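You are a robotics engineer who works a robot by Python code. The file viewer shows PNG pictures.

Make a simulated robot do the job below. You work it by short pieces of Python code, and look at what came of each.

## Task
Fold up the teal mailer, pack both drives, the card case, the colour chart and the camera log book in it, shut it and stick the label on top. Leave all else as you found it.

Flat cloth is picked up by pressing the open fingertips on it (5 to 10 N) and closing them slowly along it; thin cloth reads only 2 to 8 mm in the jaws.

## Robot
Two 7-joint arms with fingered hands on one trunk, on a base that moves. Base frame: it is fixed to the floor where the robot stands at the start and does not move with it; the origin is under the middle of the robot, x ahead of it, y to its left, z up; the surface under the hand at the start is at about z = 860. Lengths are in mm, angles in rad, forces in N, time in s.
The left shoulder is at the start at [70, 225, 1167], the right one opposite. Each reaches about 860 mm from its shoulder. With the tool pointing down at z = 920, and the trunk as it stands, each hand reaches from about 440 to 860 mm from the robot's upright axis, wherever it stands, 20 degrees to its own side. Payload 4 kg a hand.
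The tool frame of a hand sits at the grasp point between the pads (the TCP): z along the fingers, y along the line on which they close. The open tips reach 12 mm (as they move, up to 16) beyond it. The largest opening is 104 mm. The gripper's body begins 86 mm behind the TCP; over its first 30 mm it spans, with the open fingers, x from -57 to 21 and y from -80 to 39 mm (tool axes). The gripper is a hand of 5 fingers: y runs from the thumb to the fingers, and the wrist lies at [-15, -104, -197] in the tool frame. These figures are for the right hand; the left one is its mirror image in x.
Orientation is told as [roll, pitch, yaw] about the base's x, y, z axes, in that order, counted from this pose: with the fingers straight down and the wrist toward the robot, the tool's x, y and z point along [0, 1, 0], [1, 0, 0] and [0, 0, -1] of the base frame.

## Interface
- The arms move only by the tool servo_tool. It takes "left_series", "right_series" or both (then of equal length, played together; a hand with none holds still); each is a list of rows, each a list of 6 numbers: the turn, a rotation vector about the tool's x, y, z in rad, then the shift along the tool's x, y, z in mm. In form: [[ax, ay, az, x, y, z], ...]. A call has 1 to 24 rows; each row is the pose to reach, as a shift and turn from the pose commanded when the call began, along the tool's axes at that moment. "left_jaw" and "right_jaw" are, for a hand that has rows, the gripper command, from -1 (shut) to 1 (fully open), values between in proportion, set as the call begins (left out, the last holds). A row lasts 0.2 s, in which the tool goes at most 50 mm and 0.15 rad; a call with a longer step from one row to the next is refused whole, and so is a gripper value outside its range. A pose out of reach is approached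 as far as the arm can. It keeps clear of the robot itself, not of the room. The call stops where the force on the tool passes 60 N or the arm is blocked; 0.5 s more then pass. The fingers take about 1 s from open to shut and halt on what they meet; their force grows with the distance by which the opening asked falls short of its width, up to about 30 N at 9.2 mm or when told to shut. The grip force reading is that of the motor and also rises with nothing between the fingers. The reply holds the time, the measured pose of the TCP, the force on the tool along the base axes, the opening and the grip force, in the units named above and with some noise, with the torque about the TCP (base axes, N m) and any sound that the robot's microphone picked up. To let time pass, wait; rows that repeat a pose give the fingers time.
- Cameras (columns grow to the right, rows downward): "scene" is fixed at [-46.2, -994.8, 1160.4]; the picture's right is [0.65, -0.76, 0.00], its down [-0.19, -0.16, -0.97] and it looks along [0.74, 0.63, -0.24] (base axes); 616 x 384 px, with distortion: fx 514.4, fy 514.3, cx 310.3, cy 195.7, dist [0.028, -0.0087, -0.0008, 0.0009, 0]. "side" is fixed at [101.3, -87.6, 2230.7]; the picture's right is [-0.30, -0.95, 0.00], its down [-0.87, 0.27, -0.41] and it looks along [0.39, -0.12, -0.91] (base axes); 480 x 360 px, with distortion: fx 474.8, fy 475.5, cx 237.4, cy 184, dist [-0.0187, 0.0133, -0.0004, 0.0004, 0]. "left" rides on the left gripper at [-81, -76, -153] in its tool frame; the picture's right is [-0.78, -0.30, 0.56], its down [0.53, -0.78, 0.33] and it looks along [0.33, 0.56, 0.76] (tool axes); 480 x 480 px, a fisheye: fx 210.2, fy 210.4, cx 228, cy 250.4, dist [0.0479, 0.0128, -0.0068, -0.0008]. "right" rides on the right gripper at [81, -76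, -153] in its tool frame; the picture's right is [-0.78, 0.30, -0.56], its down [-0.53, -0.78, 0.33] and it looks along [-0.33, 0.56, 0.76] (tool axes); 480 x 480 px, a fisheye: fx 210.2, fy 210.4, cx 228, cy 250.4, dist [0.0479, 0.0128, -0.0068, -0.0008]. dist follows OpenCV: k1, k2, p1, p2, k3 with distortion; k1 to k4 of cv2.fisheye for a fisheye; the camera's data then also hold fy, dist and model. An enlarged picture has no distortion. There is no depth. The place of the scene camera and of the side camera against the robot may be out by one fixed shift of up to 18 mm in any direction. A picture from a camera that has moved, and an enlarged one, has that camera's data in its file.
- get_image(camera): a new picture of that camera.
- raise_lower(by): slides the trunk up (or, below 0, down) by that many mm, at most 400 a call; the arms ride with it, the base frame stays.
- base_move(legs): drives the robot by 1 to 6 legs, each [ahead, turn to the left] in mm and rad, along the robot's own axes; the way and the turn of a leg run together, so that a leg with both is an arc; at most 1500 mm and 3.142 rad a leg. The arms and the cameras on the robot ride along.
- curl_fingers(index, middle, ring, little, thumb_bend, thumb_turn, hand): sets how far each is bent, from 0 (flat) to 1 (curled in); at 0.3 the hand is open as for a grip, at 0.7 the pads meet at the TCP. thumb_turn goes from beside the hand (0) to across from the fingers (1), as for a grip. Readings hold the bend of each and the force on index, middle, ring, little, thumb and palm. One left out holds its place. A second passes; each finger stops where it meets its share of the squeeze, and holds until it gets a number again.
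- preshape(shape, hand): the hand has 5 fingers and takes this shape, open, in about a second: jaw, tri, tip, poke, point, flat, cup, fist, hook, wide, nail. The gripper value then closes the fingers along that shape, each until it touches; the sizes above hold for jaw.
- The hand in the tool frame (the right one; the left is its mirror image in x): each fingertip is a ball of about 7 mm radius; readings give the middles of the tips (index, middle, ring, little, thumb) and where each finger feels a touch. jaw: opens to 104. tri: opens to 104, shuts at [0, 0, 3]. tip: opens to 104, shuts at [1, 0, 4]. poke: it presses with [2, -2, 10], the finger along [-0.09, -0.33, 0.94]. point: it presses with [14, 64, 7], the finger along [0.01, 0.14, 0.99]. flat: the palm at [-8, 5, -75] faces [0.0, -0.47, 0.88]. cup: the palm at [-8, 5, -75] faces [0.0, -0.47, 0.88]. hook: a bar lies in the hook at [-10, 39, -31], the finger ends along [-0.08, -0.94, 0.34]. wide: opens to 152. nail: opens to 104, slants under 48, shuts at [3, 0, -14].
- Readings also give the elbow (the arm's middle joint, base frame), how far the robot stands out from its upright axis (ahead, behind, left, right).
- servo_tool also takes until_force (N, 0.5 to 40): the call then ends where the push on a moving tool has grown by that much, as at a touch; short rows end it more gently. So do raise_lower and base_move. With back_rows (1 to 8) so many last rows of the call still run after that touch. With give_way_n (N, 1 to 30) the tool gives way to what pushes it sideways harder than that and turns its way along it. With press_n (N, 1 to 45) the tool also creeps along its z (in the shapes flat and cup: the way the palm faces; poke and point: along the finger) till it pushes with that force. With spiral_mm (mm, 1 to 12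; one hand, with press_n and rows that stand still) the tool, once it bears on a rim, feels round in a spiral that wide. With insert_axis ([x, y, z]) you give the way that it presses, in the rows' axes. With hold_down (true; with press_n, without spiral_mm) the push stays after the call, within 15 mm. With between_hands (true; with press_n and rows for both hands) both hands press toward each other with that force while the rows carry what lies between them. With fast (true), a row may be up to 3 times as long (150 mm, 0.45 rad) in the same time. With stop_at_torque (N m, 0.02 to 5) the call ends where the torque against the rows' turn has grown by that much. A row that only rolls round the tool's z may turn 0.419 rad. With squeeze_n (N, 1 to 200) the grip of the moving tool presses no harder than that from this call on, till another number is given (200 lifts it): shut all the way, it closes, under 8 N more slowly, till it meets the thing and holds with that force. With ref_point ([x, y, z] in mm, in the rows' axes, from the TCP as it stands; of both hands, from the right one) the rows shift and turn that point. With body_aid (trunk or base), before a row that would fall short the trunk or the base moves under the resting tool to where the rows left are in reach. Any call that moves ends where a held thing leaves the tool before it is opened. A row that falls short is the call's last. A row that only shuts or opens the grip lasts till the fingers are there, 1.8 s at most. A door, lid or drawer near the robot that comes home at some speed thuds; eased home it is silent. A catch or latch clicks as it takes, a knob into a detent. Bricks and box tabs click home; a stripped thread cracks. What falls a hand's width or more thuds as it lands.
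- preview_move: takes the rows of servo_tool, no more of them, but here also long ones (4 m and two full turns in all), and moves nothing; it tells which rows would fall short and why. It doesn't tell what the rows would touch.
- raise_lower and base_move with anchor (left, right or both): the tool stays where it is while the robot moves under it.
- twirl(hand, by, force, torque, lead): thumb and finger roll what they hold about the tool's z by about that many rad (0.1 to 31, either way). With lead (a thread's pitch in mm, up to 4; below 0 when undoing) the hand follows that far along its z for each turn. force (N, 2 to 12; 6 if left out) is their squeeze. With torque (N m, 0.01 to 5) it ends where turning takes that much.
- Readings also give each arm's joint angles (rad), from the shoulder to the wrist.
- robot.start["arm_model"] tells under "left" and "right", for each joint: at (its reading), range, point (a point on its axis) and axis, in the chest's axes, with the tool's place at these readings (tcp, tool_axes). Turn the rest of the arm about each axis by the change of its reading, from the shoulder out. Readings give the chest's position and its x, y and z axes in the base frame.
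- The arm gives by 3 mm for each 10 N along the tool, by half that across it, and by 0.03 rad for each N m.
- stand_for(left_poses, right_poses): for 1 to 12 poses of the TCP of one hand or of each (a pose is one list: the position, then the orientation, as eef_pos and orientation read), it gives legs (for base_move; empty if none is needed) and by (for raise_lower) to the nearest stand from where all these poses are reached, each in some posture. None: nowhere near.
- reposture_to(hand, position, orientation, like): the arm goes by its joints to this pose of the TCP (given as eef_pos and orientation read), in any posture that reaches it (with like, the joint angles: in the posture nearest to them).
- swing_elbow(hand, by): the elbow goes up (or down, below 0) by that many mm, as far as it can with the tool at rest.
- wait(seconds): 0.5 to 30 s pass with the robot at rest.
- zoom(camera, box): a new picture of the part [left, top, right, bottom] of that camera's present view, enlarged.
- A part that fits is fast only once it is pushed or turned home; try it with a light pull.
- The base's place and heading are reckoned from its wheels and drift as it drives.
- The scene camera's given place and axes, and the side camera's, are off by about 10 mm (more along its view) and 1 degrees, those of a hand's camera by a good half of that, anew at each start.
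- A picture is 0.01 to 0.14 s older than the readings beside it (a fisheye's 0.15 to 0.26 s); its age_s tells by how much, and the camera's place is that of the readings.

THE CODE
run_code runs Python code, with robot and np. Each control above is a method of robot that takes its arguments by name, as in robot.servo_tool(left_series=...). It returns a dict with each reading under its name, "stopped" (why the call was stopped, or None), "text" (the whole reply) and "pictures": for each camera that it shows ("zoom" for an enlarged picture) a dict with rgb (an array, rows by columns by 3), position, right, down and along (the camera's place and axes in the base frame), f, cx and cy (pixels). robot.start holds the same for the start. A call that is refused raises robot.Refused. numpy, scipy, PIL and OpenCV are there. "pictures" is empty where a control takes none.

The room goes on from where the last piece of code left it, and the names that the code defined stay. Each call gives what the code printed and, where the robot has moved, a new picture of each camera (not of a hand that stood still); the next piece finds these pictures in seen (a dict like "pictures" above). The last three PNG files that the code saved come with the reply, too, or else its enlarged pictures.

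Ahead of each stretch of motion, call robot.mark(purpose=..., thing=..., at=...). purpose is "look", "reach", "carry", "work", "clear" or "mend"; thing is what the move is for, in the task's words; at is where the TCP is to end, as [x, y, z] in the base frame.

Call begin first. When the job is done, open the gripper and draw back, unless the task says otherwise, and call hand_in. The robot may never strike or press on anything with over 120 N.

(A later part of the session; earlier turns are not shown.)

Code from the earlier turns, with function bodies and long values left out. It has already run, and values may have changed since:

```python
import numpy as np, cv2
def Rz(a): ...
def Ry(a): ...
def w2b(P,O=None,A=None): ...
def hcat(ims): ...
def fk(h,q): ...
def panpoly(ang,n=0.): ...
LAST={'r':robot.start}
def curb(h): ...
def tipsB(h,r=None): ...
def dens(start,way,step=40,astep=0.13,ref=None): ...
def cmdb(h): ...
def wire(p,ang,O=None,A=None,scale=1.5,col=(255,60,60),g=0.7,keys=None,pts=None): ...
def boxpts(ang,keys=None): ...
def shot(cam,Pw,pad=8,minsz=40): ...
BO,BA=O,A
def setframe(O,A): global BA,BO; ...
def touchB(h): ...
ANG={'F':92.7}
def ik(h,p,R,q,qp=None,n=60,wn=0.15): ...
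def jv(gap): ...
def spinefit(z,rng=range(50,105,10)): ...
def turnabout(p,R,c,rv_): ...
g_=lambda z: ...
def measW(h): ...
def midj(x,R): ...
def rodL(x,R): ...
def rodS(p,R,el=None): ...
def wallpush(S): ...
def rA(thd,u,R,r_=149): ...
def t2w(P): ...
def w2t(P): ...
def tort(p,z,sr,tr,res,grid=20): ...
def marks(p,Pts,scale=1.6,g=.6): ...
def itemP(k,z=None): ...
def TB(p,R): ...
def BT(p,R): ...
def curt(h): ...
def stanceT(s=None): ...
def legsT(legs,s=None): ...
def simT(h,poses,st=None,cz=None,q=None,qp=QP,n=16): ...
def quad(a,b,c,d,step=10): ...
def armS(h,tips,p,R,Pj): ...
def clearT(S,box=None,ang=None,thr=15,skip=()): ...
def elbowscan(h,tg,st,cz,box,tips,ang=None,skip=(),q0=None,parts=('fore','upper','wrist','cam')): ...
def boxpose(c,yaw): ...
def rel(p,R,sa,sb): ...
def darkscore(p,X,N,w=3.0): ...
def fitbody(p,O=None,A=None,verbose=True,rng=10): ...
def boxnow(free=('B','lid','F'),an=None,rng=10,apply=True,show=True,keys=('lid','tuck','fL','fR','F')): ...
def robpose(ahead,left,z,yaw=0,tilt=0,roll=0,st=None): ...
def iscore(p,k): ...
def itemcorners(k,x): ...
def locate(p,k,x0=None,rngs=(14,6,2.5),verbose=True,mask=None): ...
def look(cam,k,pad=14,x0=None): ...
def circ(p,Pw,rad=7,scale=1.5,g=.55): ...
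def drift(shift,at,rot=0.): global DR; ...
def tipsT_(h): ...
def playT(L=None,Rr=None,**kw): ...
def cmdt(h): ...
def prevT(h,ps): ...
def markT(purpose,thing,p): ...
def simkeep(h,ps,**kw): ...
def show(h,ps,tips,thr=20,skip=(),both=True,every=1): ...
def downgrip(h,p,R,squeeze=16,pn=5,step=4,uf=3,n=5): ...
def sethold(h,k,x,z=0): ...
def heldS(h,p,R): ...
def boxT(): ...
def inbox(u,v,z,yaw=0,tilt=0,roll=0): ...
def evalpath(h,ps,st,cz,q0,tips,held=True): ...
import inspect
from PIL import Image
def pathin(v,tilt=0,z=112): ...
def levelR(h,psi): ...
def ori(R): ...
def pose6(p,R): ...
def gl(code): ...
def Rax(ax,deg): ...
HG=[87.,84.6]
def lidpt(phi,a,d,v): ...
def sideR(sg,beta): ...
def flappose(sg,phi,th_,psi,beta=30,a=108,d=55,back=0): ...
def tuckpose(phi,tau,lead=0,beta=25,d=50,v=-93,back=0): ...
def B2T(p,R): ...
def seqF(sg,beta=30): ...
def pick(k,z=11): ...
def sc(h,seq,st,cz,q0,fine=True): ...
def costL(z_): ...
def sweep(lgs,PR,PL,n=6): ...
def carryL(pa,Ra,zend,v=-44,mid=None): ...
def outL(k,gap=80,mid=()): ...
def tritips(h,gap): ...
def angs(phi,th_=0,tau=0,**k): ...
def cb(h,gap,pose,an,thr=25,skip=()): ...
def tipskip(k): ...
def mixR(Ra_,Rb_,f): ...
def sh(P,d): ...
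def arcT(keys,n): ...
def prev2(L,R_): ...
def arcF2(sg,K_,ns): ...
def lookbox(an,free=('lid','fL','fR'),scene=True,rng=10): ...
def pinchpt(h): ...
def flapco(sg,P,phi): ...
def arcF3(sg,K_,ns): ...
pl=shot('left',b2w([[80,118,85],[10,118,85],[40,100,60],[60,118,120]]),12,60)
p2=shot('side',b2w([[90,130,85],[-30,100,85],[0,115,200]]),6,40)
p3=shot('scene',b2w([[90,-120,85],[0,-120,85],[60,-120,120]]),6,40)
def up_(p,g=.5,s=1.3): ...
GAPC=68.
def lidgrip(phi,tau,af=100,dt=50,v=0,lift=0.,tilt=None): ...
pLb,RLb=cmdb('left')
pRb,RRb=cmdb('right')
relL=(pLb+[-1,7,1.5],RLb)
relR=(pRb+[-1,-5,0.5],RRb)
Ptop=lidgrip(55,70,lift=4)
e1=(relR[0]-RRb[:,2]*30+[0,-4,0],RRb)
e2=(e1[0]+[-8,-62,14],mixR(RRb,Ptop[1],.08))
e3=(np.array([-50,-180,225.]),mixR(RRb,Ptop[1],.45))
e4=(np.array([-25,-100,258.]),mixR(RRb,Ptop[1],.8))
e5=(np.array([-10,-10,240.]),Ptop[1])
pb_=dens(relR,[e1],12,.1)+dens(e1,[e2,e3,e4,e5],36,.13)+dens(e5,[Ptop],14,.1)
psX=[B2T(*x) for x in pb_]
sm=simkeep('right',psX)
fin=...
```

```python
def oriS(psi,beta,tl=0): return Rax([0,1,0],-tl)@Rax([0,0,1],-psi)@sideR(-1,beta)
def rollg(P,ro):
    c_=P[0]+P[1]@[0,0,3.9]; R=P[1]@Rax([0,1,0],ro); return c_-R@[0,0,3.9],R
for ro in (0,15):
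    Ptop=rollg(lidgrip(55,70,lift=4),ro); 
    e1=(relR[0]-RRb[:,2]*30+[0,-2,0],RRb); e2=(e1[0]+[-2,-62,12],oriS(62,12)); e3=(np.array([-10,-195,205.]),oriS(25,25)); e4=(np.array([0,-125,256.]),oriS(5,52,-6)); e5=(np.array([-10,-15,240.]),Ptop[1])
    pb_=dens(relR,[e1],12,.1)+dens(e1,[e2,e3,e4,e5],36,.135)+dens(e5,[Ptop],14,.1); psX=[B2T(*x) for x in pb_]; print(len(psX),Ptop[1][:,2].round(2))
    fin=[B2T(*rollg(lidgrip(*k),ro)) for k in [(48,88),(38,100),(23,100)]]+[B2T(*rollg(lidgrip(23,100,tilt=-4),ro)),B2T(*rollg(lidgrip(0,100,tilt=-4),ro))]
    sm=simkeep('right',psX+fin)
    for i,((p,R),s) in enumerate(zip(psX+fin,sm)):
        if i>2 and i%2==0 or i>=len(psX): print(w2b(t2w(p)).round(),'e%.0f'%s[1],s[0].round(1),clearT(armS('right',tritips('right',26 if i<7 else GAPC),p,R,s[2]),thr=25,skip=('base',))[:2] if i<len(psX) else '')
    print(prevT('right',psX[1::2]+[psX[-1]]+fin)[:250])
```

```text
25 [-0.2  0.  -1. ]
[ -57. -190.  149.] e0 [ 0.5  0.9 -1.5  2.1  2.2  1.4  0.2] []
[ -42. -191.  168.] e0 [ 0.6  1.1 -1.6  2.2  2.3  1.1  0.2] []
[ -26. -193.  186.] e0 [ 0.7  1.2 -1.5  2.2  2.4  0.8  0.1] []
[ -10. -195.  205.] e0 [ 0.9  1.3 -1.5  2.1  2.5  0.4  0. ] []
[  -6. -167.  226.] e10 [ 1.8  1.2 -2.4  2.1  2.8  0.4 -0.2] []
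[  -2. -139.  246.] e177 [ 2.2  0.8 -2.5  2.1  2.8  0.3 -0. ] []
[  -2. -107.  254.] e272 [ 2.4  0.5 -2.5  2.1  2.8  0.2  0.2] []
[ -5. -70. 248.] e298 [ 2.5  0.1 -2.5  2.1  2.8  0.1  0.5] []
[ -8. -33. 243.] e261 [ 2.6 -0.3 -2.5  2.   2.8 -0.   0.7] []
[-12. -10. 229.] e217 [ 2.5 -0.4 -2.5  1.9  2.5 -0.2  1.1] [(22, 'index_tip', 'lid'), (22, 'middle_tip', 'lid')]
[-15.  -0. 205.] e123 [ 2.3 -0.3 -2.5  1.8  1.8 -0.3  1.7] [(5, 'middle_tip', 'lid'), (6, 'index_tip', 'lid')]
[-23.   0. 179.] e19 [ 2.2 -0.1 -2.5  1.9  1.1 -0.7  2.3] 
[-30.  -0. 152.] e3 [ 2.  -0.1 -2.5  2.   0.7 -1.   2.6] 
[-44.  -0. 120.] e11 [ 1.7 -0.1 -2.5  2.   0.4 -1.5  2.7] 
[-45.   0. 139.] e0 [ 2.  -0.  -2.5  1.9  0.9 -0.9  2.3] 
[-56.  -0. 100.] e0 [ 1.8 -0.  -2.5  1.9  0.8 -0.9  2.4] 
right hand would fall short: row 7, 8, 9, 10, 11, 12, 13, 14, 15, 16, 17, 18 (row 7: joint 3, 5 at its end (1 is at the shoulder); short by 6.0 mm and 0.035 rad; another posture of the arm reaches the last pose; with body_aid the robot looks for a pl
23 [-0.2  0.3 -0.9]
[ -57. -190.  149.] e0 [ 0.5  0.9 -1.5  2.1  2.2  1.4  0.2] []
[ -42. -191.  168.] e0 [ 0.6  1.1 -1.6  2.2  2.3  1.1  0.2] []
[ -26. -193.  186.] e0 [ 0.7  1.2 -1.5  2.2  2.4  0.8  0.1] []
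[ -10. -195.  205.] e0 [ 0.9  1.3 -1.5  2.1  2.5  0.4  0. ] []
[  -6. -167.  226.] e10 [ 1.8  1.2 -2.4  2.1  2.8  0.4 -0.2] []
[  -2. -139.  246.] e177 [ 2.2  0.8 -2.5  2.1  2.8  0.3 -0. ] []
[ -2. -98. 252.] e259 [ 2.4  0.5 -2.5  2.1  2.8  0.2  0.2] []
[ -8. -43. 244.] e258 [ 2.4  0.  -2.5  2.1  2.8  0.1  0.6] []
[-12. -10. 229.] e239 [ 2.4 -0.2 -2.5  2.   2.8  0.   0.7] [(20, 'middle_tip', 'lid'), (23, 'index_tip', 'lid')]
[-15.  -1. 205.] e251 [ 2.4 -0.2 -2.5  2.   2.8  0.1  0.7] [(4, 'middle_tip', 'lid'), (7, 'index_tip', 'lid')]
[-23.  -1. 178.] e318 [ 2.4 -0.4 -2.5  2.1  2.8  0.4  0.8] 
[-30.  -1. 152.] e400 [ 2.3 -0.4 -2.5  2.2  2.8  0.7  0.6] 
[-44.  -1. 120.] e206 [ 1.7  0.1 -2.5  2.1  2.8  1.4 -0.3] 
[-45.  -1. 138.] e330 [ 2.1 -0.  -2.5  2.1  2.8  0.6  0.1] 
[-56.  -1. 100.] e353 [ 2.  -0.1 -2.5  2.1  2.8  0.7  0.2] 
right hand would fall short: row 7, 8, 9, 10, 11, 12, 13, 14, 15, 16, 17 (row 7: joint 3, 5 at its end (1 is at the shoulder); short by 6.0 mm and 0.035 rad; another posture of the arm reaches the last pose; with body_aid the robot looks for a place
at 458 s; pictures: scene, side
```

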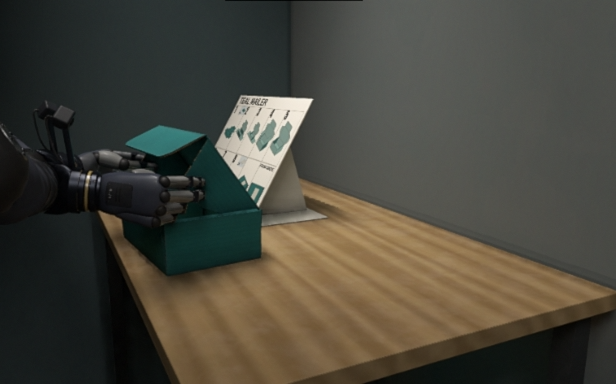

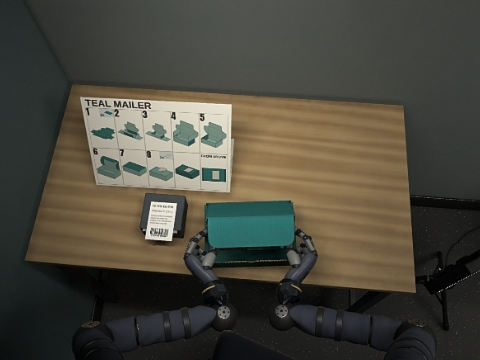

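```python
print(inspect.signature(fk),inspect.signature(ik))
ro=0; Ptop=lidgrip(55,70,lift=4); e5=(np.array([-10,-15,240.]),Ptop[1])
q2_=simkeep('right',[B2T(*x) for x in dens(relR,[e1,e2],20,.1)])[-1][0]
q5_,e_,_=simT('right',[B2T(*e5)],q=np.array([.9,.8,-1.2,2.,.4,-1.3,1.2]),n=60)[0]; print(q2_.round(2),q5_.round(2),e_)
st_=stanceT(); cz_=LAST['r']['chest position'][2]-860; Qs=Rz(np.radians(st_[2]))
def fkT(h,q):
    o=fk(h,q); return Qs@o[0]+[st_[0],st_[1],cz_],Qs@o[1]
print(fkT('right',q2_)[0].round(),B2T(*e2)[0].round())
for f_ in np.linspace(0,1,9):
    q=q2_+(q5_-q2_)*f_; p,R=fkT('right',q); pb,Rb=TB(p,R); print(pb.round(),'z',Rb[:,2].round(2),'y',Rb[:,1].round(2),q.round(1))
```

```text
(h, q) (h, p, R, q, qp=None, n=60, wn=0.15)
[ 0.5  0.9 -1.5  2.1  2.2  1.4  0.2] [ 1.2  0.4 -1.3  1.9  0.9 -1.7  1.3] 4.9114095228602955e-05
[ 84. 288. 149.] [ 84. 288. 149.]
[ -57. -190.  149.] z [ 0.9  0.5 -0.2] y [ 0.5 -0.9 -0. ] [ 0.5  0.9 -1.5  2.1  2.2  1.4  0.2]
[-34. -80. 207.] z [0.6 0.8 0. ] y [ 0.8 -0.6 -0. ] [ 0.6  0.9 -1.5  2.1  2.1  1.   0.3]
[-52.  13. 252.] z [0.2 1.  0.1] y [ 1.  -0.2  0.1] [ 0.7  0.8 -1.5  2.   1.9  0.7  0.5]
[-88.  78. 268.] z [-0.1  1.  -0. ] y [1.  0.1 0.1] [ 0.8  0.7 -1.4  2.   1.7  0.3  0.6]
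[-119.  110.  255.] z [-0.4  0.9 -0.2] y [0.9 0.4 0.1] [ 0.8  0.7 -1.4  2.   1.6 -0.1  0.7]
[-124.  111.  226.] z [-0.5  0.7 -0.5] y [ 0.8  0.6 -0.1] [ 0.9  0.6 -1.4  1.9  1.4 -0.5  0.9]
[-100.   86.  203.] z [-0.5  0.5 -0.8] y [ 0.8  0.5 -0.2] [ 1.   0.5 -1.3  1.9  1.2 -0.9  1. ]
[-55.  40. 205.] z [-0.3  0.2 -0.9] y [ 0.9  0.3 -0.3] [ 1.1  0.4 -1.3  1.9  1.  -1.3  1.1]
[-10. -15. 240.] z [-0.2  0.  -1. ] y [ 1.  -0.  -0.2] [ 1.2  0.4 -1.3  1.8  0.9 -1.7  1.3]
at 458 s; pictures: none, as the robot has not moved
```

```python
fin=[B2T(*lidgrip(*k)) for k in [(48,88),(38,100),(23,100)]]+[B2T(*lidgrip(23,100,tilt=-4)),B2T(*lidgrip(0,100,tilt=-4))]
cands={'a':[(np.array([10,-200,190.]),oriS(22,12)),(np.array([25,-170,240.]),oriS(-2,25,-3)),(np.array([10,-90,256.]),oriS(-6,55,-8))],
 'b':[(np.array([15,-195,195.]),oriS(15,12)),(np.array([30,-140,250.]),oriS(0,38,-6))],
 'c':[(np.array([15,-195,195.]),oriS(15,8)),(np.array([30,-150,245.]),oriS(-12,25,-6)),(np.array([10,-80,256.]),oriS(-10,55,-10))]}
PX={}
for k_,w_ in cands.items():
    pb_=dens(relR,[e1],12,.1)+dens(e1,[e2,*w_,e5],38,.14)+dens(e5,[Ptop],14,.1); psX=[B2T(*x) for x in pb_]; PX[k_]=psX
    sm=simkeep('right',psX+fin); Q=np.array([s[0] for s in sm])
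    print(k_,len(psX),round(max(s[1] for s in sm)),Q[len(psX)-1].round(1),'max step %.2f'%np.abs(np.diff(Q[:len(psX)],axis=0)).max(),sorted(sum([clearT(armS('right',tritips('right',26 if i<12 else GAPC),p,R,s[2]),thr=25,skip=('base',))[:1] for i,((p,R),s) in enumerate(zip(psX[:-3],sm)) if i>3],[]))[:2])
    idx=np.unique(np.linspace(1,len(psX)-1,19).round().astype(int)); print(prevT('right',[psX[i] for i in idx]+fin).split('\n')[0][:250])
```

```text
a 26 133 [ 2.2 -0.  -2.5  1.8  1.5 -0.6  1.8] max step 0.39 []
every row is in reach
b 25 10 [ 2.2 -0.  -2.5  1.8  1.5 -0.6  1.8] max step 0.50 []
every row is in reach
c 28 274 [ 2.5 -0.4 -2.5  2.   0.7  0.   3. ] max step 0.45 []
every row is in reach
at 458 s; pictures: scene, side
```

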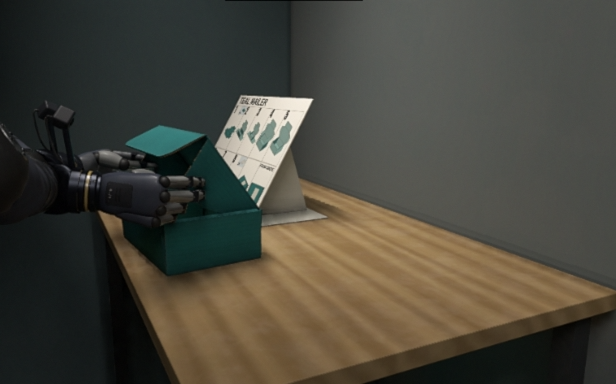

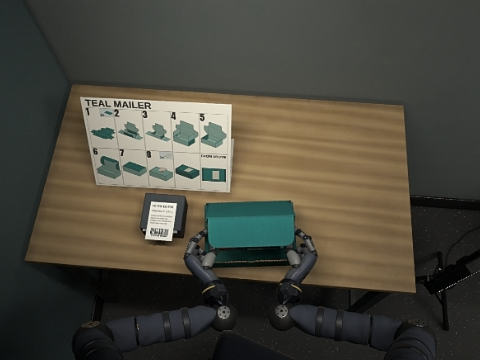

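```python
psX=PX['b']
r=playT([B2T(*relL)]*2,[B2T(*relR)]*2); 
if not r['stopped']:
    markT('clear','mailer lid flaps',psX[4][0])
    r=playT(None,[B2T(*relR)]*2+psX[:5],jaw={'right':jv(26)}); print(r['left_finger forces'],pinchpt('left').round(1))
    a1,O_,A_=lookbox(ANG,free=('lid','B'))
```

```text
t=459.0 stopped=None
  L [-25.7 121.  138.9] F [-1.8  1.7  2.5] gap 0.9 ff [3.6, 9.5, 0.0, 0.0, 12.1, 0.0] q [ 0.43  0.52 -1.45  1.86  2.21  1.71  0.07]
  R [ -27.5 -114.6  133.8] F [-1.2 -1.4  0.1] gap 0.1 ff [5.8, 9.1, 0.0, 0.1, 13.2, 0.0] q [ 0.46  0.54 -1.47  1.86  2.23  1.67  0.1 ]
t=461.4 stopped=None
  L [-24.2 119.8 137.1] F [-1.9  0.5  2.8] gap 0.8 ff [3.2, 9.3, 0.0, 0.0, 11.9, 0.0] q [ 0.43  0.52 -1.45  1.86  2.21  1.7   0.07]
  R [ -56.9 -193.9  147. ] F [-0.4  0.3 -0.5] gap 26.1 ff [0.0, 0.1, 0.0, 0.0, 0.0, 0.0] q [ 0.46  0.94 -1.52  2.09  2.23  1.42  0.21]
[3.2, 9.3, 0.0, 0.0, 11.9, 0.0] [-22.8 115.6 135.6]
body: moved [ 1.2 -0.1] -0.19 deg n [np.int64(39), np.int64(16), np.int64(24)] med 0.23
fit: shift(box) [0. 0. 0.] turn 0.00 {'lid': (36.6, 1), 'B': (88.9, 0)} n 115 med 0.59
at 461 s; pictures: scene, right, left, side, a.png
```

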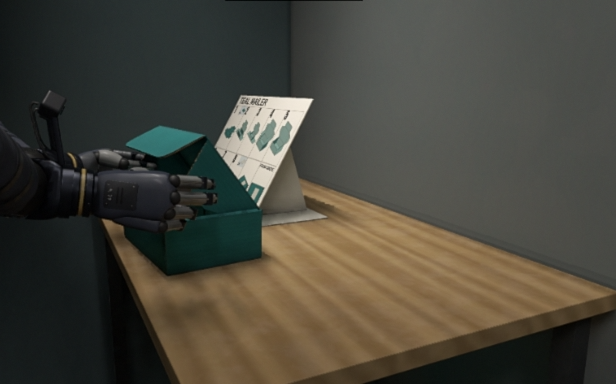

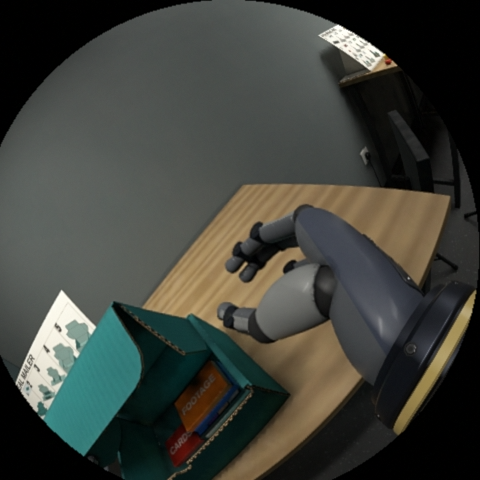

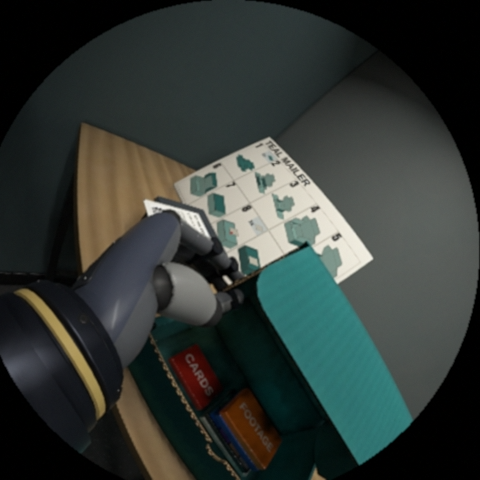

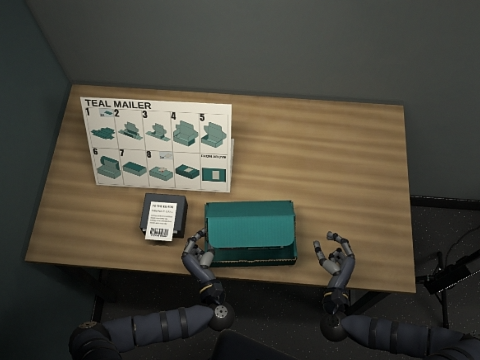

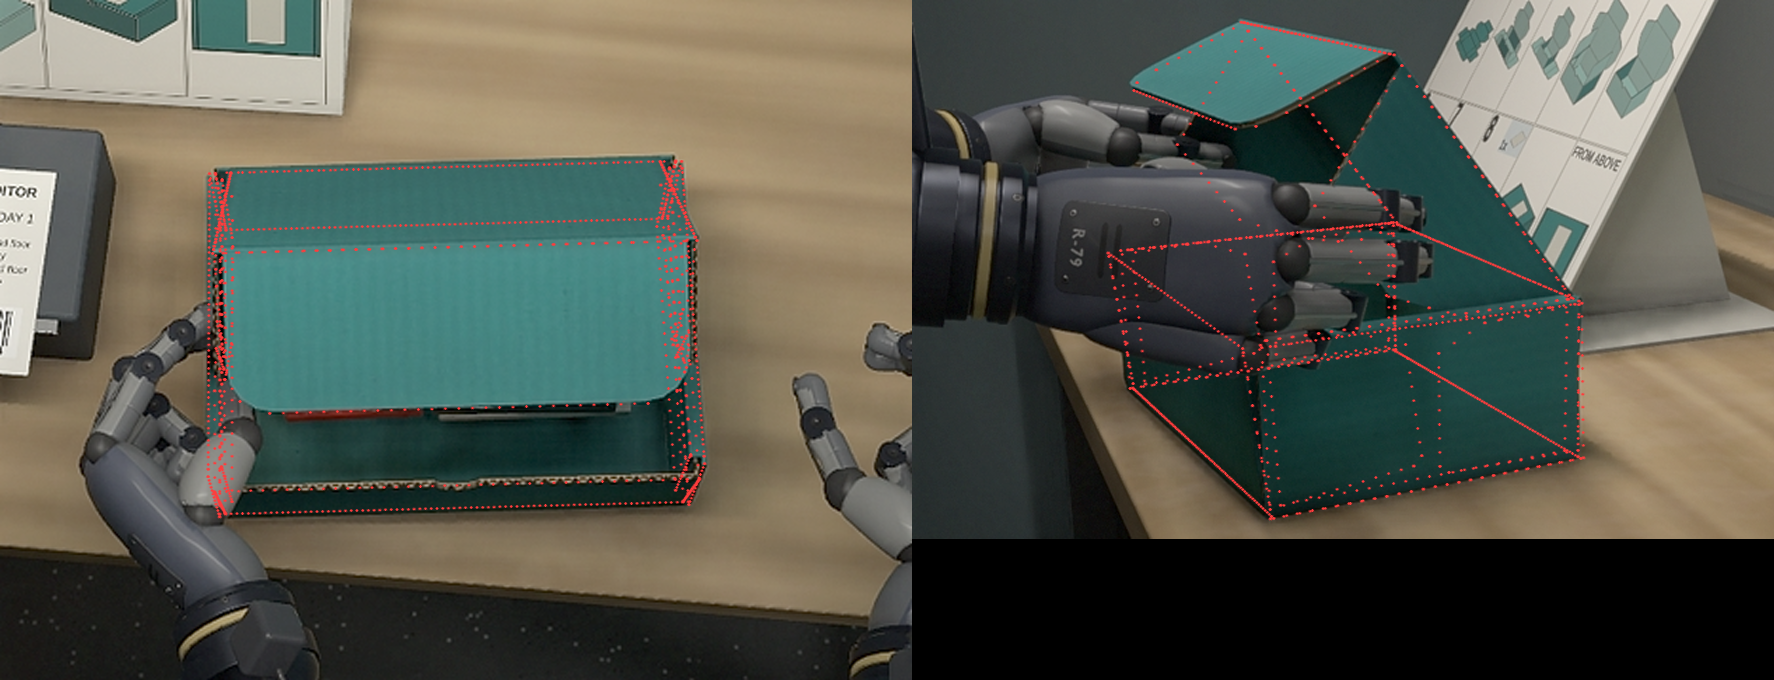

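```python
setframe(O_,A_); ANG.update({k:float(v) for k,v in a1.items()}); HG[:]=[83.5,84.6]
Ptop=lidgrip(54.6,70,lift=4); e5=(np.array([-11,-12,236.]),Ptop[1])
ps=[B2T(*x) for x in dens(cmdb('right'),[*cands['b'],e5],38,.14)]; pv=prevT('right',ps+[B2T(*Ptop)]+fin); print(len(ps),pv[:200])
if pv.startswith('every'):
    markT('reach','mailer lid',B2T(*Ptop)[0])
    r=playT(None,ps,jaw={'right':jv(GAPC)}); print(r['right_fingertips'],r['right_elbow'],(curb('right')[1]-e5[1]).round(2).tolist())
    print(prevT('right',[B2T(*Ptop)]+fin)[:200])
```

```text
17 every row is in reach
right fingertips at the last pose, as now bent (base frame): [[477.0, -199.0, 955.0], [472.0, -216.0, 955.0], [446.0, -226.0, 1017.0], [443.0, -236.0, 1022.0], [435.0, -197.0, 95
t=465.4 stopped=None
  L [-25.6 120.  136.7] F [-0.7  1.2  3. ] gap 0.0 ff [4.3, 8.7, 0.0, 0.1, 12.2, 0.0] q [ 0.43  0.52 -1.45  1.86  2.21  1.7   0.07]
  R [ -9.5  -9.  236.5] F [ 0.4 -0.1  1. ] gap 68.8 ff [0.0, 0.1, 0.0, 0.0, 0.0, 0.1] q [ 2.    0.23 -2.19  1.82  1.38 -0.96  1.63]
[[9.4, 41.0, 3.6], [-9.1, 41.3, 4.3], [-25.5, -7.6, -56.1], [-35.8, -7.7, -61.5], [-0.2, -41.9, 3.3]] [289.0, -445.9, 1471.7] [[-0.0, -0.0, -0.0], [-0.0, 0.0, -0.0], [-0.0, -0.0, 0.0]]
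every row is in reach
right fingertips at the last pose, as now bent (base frame): [[495.0, -207.0, 954.0], [491.0, -224.0, 953.0], [444.0, -228.0, 1017.0], [441.0, -239.0, 1022.0], [413.0, -194.0, 96
at 465 s; pictures: scene, right, side
```

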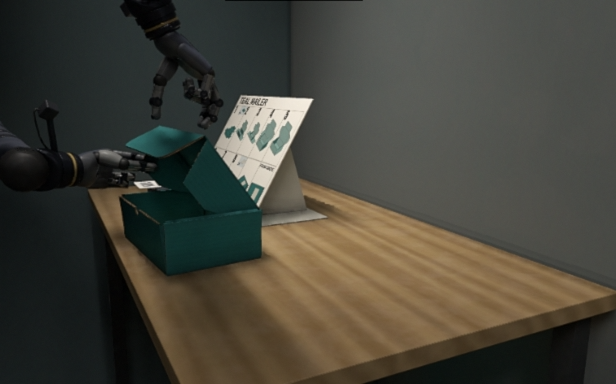

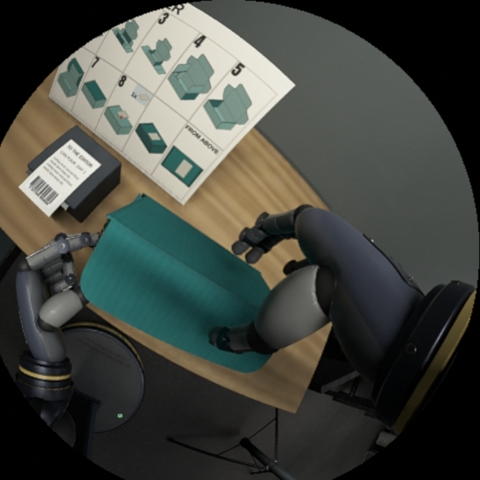

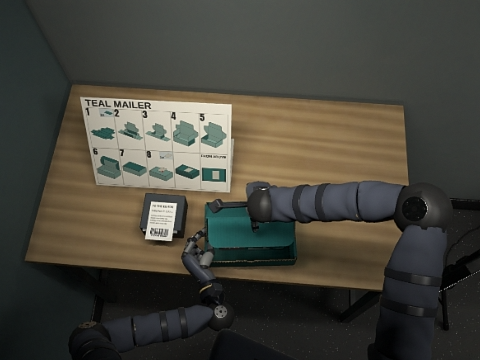

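```python
Pc=lidgrip(54,77,lift=0.5)
r=playT(None,[B2T(*x) for x in dens(cmdb('right'),[Ptop],14,.1)+dens(Ptop,[Pc],4,.1)]); print([None if t_ is None else np.round(t_,1).tolist() for t_ in touchB('right')],tipsB('right').round(1)[[0,1,4]].tolist())
LC=np.array([[73,700,76],[73,776.5,76],[187,776.5,76],[187,700,76.]])
PV={c_:shot(c_,t2w(np.vstack([LC,[[215,797,75],[104,679,0],[104,797,0]]])),5,30) for c_ in ('side','right','scene')}
Image.fromarray(hcat([marks(p_,t2w(LC),1.25) for p_ in PV.values()])).save('a.png')
pz=shot('scene',boxpts(ANG),6); Image.fromarray(wire(pz,ANG,BO,BA,1.6)).save('b.png')
```

```text
t=467.1 stopped=None
  L [-25.4 119.8 136.7] F [ 0.5 -0.2  2. ] gap 0.0 ff [4.0, 8.7, 0.0, 0.1, 12.6, 0.0] q [ 0.43  0.52 -1.44  1.87  2.21  1.71  0.07]
  R [-17.4   0.5 197.8] F [0.1 1.2 0.3] gap 68.8 ff [0.0, 0.1, 0.0, 0.0, 0.1, 0.0] q [ 1.86  0.23 -2.13  1.82  1.24 -1.04  1.69]
[] [[22.0, 10.0, 186.0], [22.2, -8.5, 185.3], [-59.1, 0.2, 203.0]]
at 467 s; pictures: scene, right, side, a.png, b.png
```

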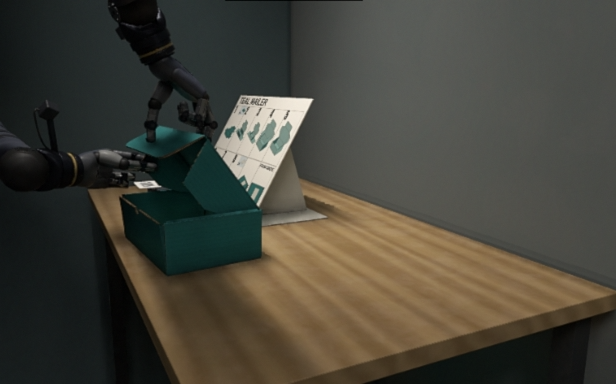

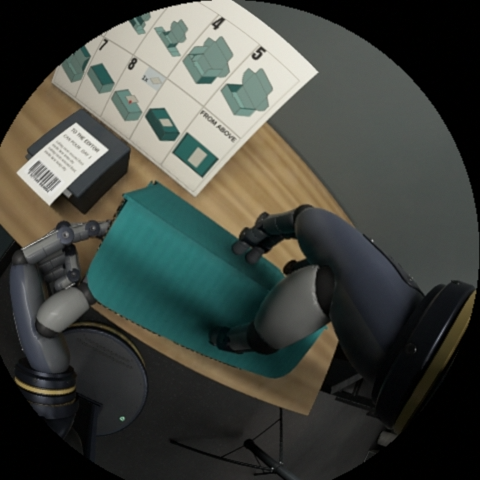

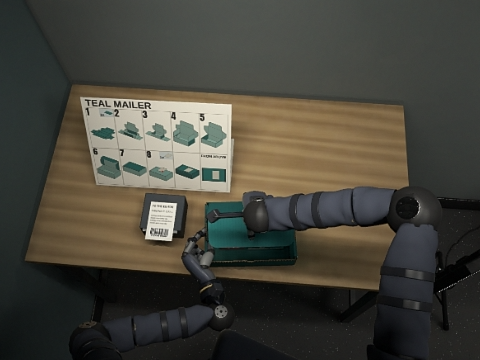

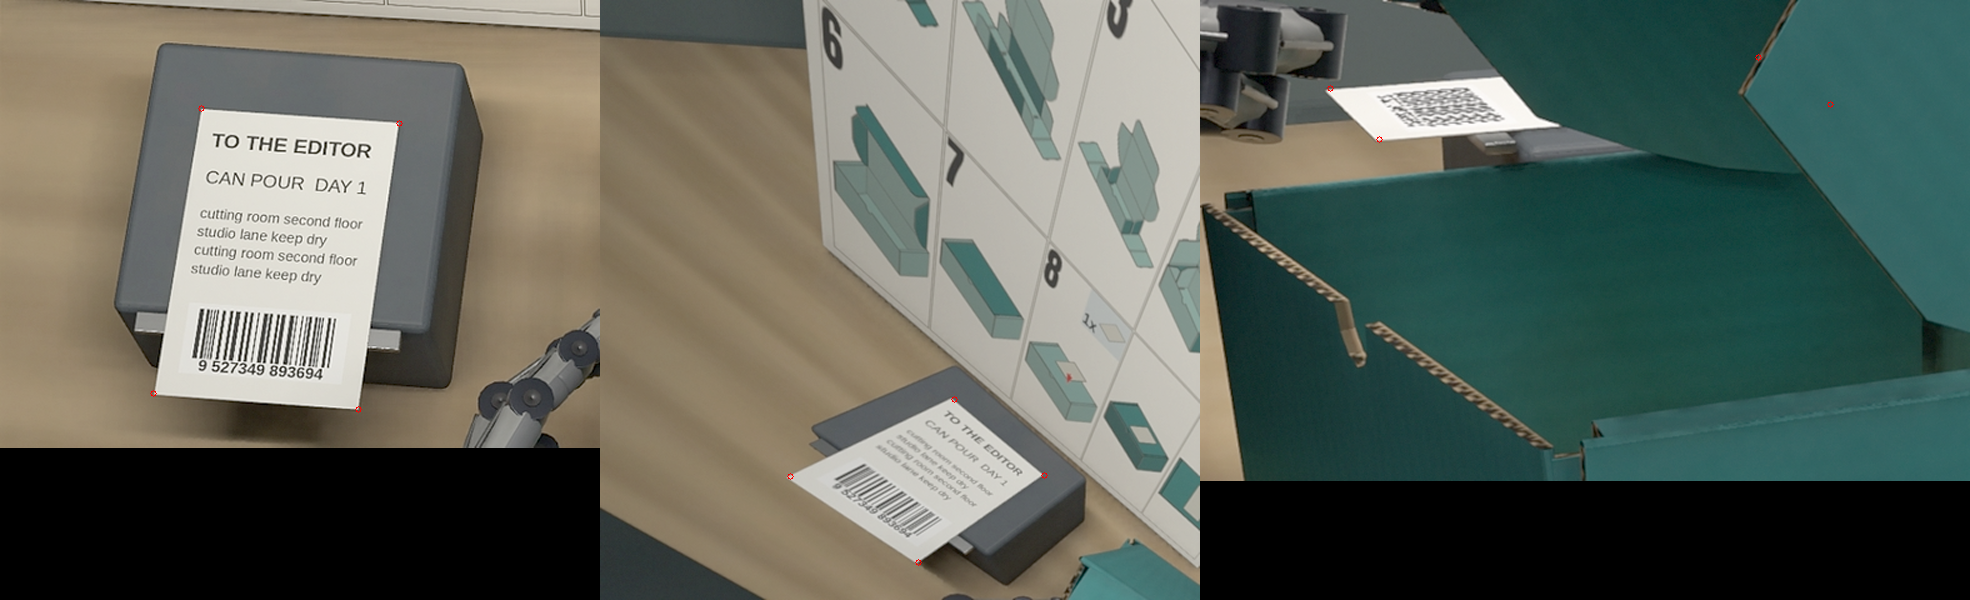

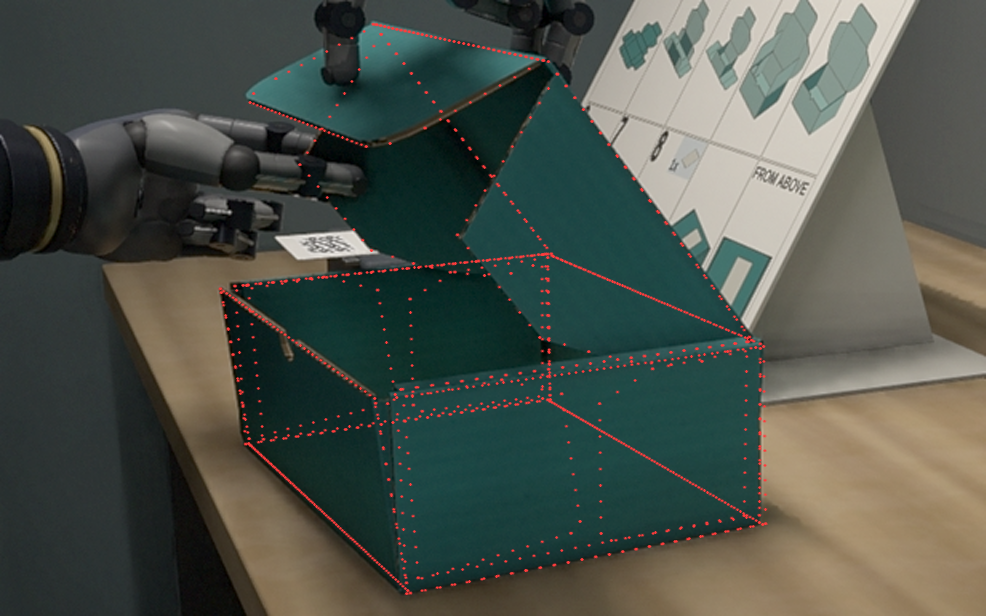

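```python
def palmdown(yaw,pitch):
    z=np.array([np.cos(np.radians(pitch)),0,-np.sin(np.radians(pitch))]); y=np.array([np.sin(np.radians(pitch)),0,np.cos(np.radians(pitch))]); return Rz(np.radians(yaw))@np.c_[np.cross(y,z),y,z]
PW=(np.array([28,738.,96]),palmdown(0,20))
pLb,RLb=cmdb('left'); c0=B2T(pLb,RLb)
l1=B2T(pLb-RLb[:,2]*30+[0,2,0],RLb); l2=(B2T(pLb-RLb[:,2]*36+[0,62,8],RLb)[0],mixR(l1[1],PW[1],.1)); l3=(np.array([25,725.,130]),mixR(l1[1],PW[1],.6))
psl=dens(c0,[l1],12,.1)+dens(l1,[l2,l3,PW],36,.14); print(len(psl))
PG=(np.array([80,738.,77]),palmdown(0,20)); PP=(inbox(-52,0,108)[0],palmdown(boxT()[2],30))
more=dens(PW,[PG,(PG[0]+[-20,0,45],PG[1]),(inbox(-52,100,150)[0],palmdown(4,25)),PP],45,.14)
sm=simkeep('left',psl+more)
def armL(tp_,p,R,Pj): return armS('left',tp_,p,R,Pj)
for i,((p,R),s) in enumerate(zip(psl+more,sm)):
    S_=armL(tritips('right',26),p,R,s[2]); print(p.round(),'e%.0f'%s[1],s[0].round(1),s[2][3].round(),clearT(S_,thr=25,skip=('base',))[:2] if i<len(psl) else '', min(round(min([np.hypot(min(x_[0],0),max(x_[2],0))-x_[3] for x_ in s_])) for s_ in S_.values()))
print(prevT('left',psl[1::2]+more)[:300])
```

```text
16
[ 74. 602. 140.] e0 [ 0.4  0.5 -1.5  1.9  2.2  1.7  0.1] [-229.  834.  214.] [(1, 'thumb', 'fL'), (2, 'thumb_tip', 'fL')] 97
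[ 64. 605. 141.] e0 [ 0.4  0.5 -1.5  1.9  2.2  1.7  0.1] [-234.  838.  215.] [(-2, 'thumb_tip', 'fL'), (2, 'thumb', 'fL')] 99
[ 54. 608. 143.] e0 [ 0.4  0.6 -1.5  2.   2.2  1.8  0.1] [-239.  843.  215.] [(-1, 'thumb_tip', 'fL'), (9, 'thumb', 'fL')] 101
[ 48. 638. 147.] e0 [ 0.4  0.7 -1.5  2.   2.1  1.7  0. ] [-247.  870.  232.] [(22, 'thumb_tip', 'fL')] 108
[ 42. 669. 152.] e0 [ 0.4  0.8 -1.5  2.   2.1  1.7  0. ] [-257.  896.  251.] [] 115
[ 39. 678. 148.] e0 [ 0.4  0.8 -1.5  2.   2.1  1.7 -0. ] [-258.  904.  258.] [] 116
[ 36. 687. 145.] e0 [ 0.4  0.8 -1.6  2.   2.   1.7 -0.1] [-260.  911.  264.] [] 118
[ 33. 697. 141.] e0 [ 0.4  0.9 -1.6  2.   2.   1.7 -0.2] [-262.  918.  271.] [] 120
[ 31. 706. 137.] e0 [ 0.4  0.9 -1.6  1.9  1.9  1.7 -0.2] [-264.  924.  278.] [] 117
[ 28. 716. 134.] e0 [ 0.4  0.9 -1.7  1.9  1.9  1.7 -0.3] [-266.  931.  286.] [] 111
[ 25. 725. 130.] e0 [ 0.5  0.9 -1.7  1.9  1.8  1.7 -0.4] [-268.  937.  293.] [] 106
[ 26. 728. 123.] e0 [ 0.5  0.9 -1.7  1.9  1.8  1.7 -0.4] [-267.  938.  294.] [] 98
[ 26. 730. 116.] e0 [ 0.5  0.9 -1.7  1.8  1.7  1.6 -0.5] [-266.  939.  296.] [] 89
[ 27. 733. 110.] e0 [ 0.5  1.  -1.8  1.8  1.7  1.6 -0.6] [-265.  940.  298.] [] 81
[ 27. 735. 103.] e0 [ 0.5  1.  -1.8  1.7  1.7  1.6 -0.6] [-264.  941.  300.] [] 74
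[ 28. 738.  96.] e0 [ 0.5  1.  -1.8  1.7  1.6  1.6 -0.7] [-263.  942.  302.] [] 67
[ 54. 738.  86.] e0 [ 0.5  0.9 -1.8  1.6  1.7  1.5 -0.7] [-251.  933.  295.]  55
[ 80. 738.  77.] e0 [ 0.6  0.9 -1.8  1.5  1.7  1.5 -0.6] [-238.  923.  288.]  45
[ 70. 738. 100.] e0 [ 0.6  0.9 -1.8  1.7  1.7  1.5 -0.7] [-246.  936.  301.]  68
[ 60. 738. 122.] e0 [ 0.6  1.  -1.8  1.8  1.7  1.5 -0.7] [-254.  948.  315.]  90
[ 60. 698. 129.] e0 [ 0.6  0.9 -1.8  1.8  1.7  1.5 -0.9] [-244.  934.  300.]  99
[ 60. 657. 136.] e0 [ 0.6  0.8 -1.7  1.9  1.8  1.5 -1. ] [-233.  917.  283.]  107
[ 59. 617. 143.] e0 [ 0.6  0.7 -1.7  1.9  1.8  1.6 -1.2] [-221.  893.  264.]  115
[ 59. 577. 150.] e0 [ 0.6  0.6 -1.7  1.9  1.9  1.6 -1.3] [-209.  865.  245.]  123
[ 63. 544. 136.] e0 [ 0.5  0.5 -1.7  1.9  1.9  1.6 -1.3] [-200.  833.  227.]  109
[ 66. 510. 122.] e0 [ 0.5  0.4 -1.7  1.8  1.9  1.6 -1.3] [-195.  799.  212.]  95
[ 70. 477. 108.] e0 [ 0.5  0.3 -1.7  1.7  1.9  1.6 -1.4] [-191.  765.  201.]  82
every row is in reach
left fingertips at the last pose, as now bent (base frame): [[463.0, -215.0, 967.0], [467.0, -197.0, 966.0], [410.0, -165.0, 995.0], [408.0, -153.0, 997.0], [458.0, -204.0, 955.0]]
at 467 s; pictures: scene, side
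```

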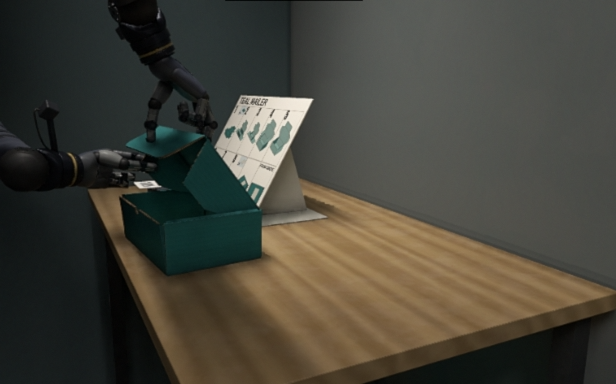

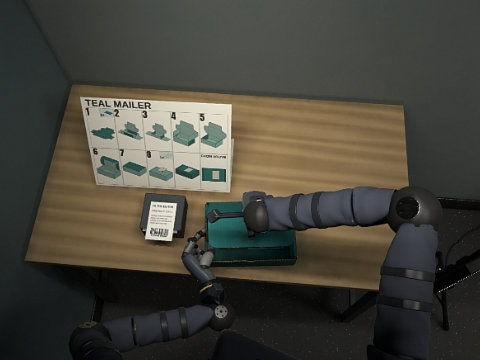

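```python
l1=B2T(pLb+[-32,0,4],RLb); l2=(B2T(pLb+[-42,68,12],RLb)[0],mixR(l1[1],PW[1],.1))
ps1=[c0]*2+dens(c0,[l1],12,.1); ps2=dens(l1,[l2,l3,PW],36,.14)
markT('clear','mailer lid flaps',PW[0])
r=playT(ps1,None,jaw={'left':jv(28)}); 
if not r['stopped'] and max(r['left_finger forces'])<0.6:
    r=playT(ps2,None); print(curt('left')[0].round(1),[None if t_ is None else np.round(t_,1).tolist() for t_ in touchB('right')])
a1,O_,A_=lookbox(ANG,free=('lid','B','tuck'))
```

```text
t=469.6 stopped=None
  L [-56.9 120.5 140.8] F [ 0.9 -0.1  0.2] gap 28.0 ff [0.0, 0.0, 0.0, 0.0, 0.1, 0.1] q [ 0.36  0.53 -1.45  1.93  2.14  1.74  0.04]
  R [-17.2   1.  198.2] F [0.8 0.1 0.1] gap 70.9 ff [0.5, 0.4, 0.1, 0.0, 0.0, 0.1] q [ 1.86  0.23 -2.13  1.82  1.24 -1.03  1.7 ]
t=472.7 stopped=None
  L [-65.  263.4  94.7] F [-0.4 -0.3 -0.9] gap 28.0 ff [0.1, 0.0, 0.0, 0.1, 0.0, 0.1] q [ 0.48  0.96 -1.75  1.7   1.61  1.56 -0.7 ]
  R [-17.2   1.  197.9] F [ 1.  -0.3  1.7] gap 68.3 ff [0.5, 0.6, 0.0, 0.1, 0.0, 0.0] q [ 1.86  0.23 -2.13  1.81  1.24 -1.03  1.7 ]
[ 28.6 737.8  94.4] [[16.6, 10.7, 182.6], [16.6, -8.1, 181.6], None, None, None]
body: moved [ 0.2 -0.7] -0.32 deg n [np.int64(39), np.int64(22), np.int64(10)] med 0.20
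fit: shift(box) [0. 0. 0.] turn 0.00 {'lid': (36.4, 1), 'B': (89.1, 0), 'tuck': (78.4, 70)} n 105 med 0.57
at 473 s; pictures: scene, left, side, a.png
```

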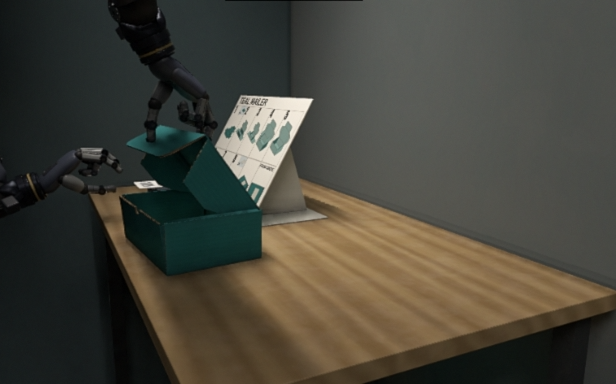

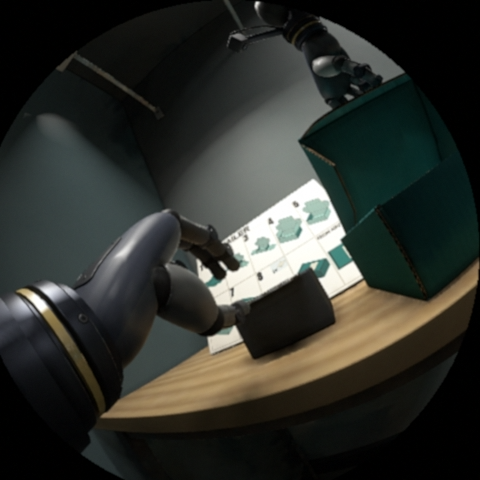

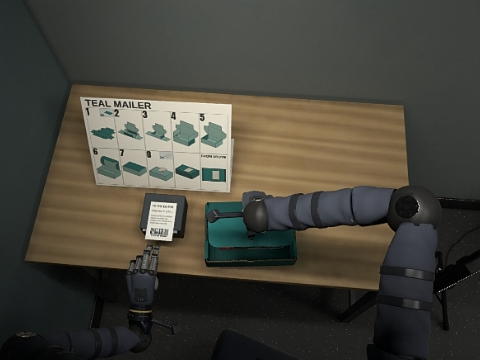

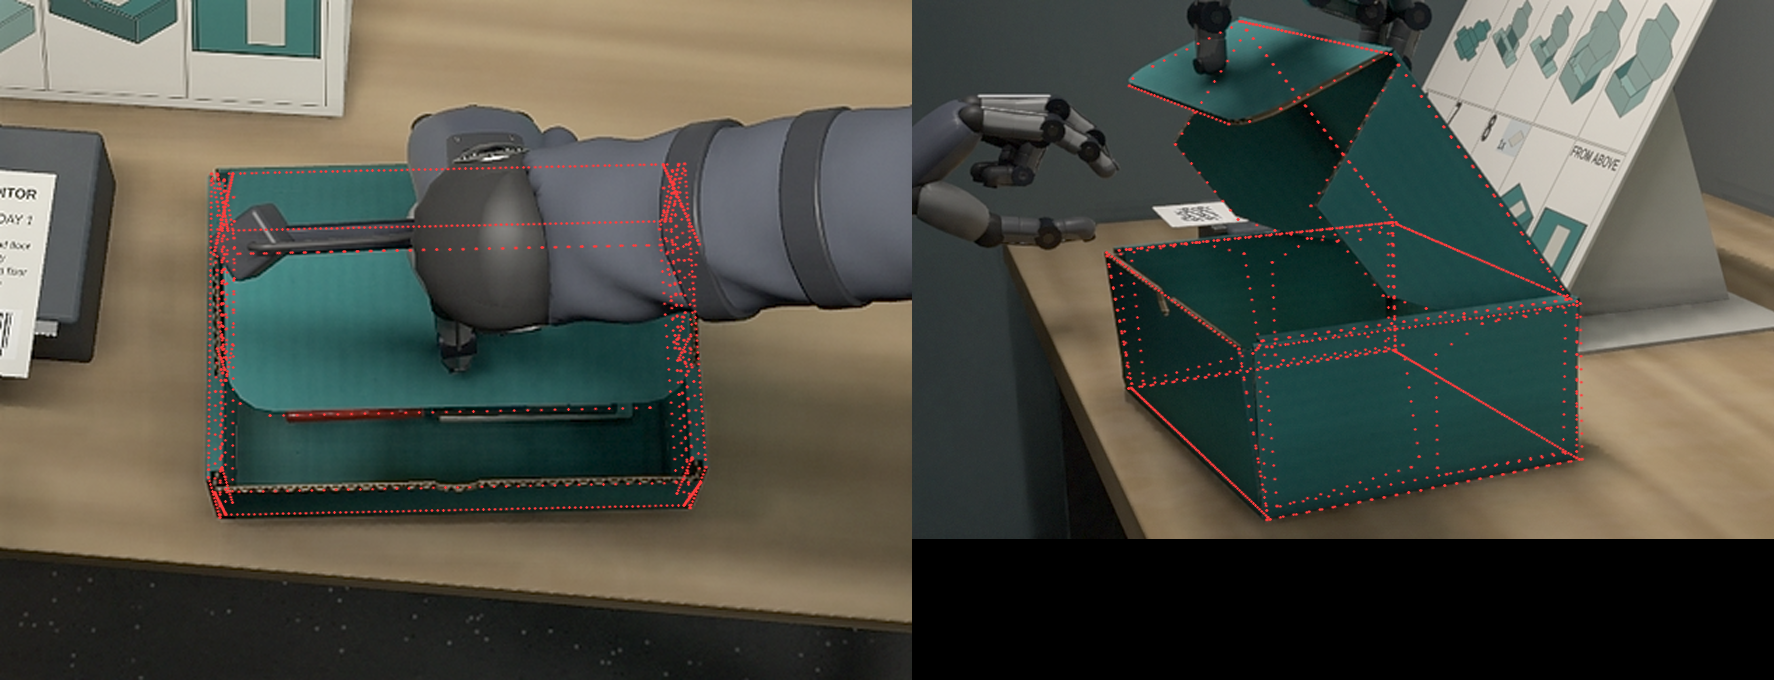

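```python
setframe(O_,A_); ANG.update({k:float(v) for k,v in a1.items()})
def arcC(keys,ns,**kw):
    keys=np.array(keys,float); return [B2T(*lidgrip(*(k0+(k1-k0)*f),**kw)) for k0,k1,n in zip(keys[:-1],keys[1:],ns) for f in np.linspace(0,1,n+1)[1:]]
ps=arcC([(54,77),(47,85),(39,97),(32,102)],[2,3,3]); pv=prevT('right',ps); print(pv[:100])
if pv.startswith('every'):
    markT('work','mailer lid',B2T(*lidgrip(0,100,tilt=-4))[0])
    r=playT(None,ps); print([None if t_ is None else np.round(t_,1).tolist() for t_ in touchB('right')])
    a1,O_,A_=lookbox({**ANG,'lid':180-32-88,'B':88.,'tuck':99.},free=('lid','B','tuck'))
    Pp=panpoly(a1); print('tuck tip',np.round(Pp['tuck'][3],1),'front top',np.round(Pp['F'],1).tolist())
```

```text
every row is in reach
right fingertips at the last pose, as now bent (base frame): [[514.0, -213.0, 
t=474.8 stopped=None
  L [-68.3 264.2  95. ] F [ 0.   0.3 -0.3] gap 28.0 ff [0.0, 0.0, 0.0, 0.0, 0.0, 0.0] q [ 0.48  0.95 -1.75  1.68  1.61  1.56 -0.69]
  R [-37.3  -0.1 140.5] F [-1.2  0.2  2.5] gap 65.0 ff [0.3, 0.7, 0.0, 0.0, 2.2, 0.1] q [ 1.52  0.23 -2.15  2.01  0.4  -1.46  2.14]
[[-1.2, 9.5, 140.2], [-1.9, -8.9, 141.2], None, None, [-70.2, -0.4, 125.0]]
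body: moved [7.8 0.4] 0.72 deg n [np.int64(2), np.int64(24), np.int64(20)] med 0.60
fit: shift(box) [0. 0. 0.] turn 0.00 {'lid': (51.5, 1), 'B': (95.7, 0), 'tuck': (100.5, 29)} n 51 med 0.63
tuck tip [-89.6 -90.   99.3] front top [[-81.5, -123.3, 1.4], [-90.8, -123.3, 84.4], [-90.8, 123.3, 84.4], [-81.5, 123.3, 1.4]]
at 475 s; pictures: scene, right, side, a.png
```

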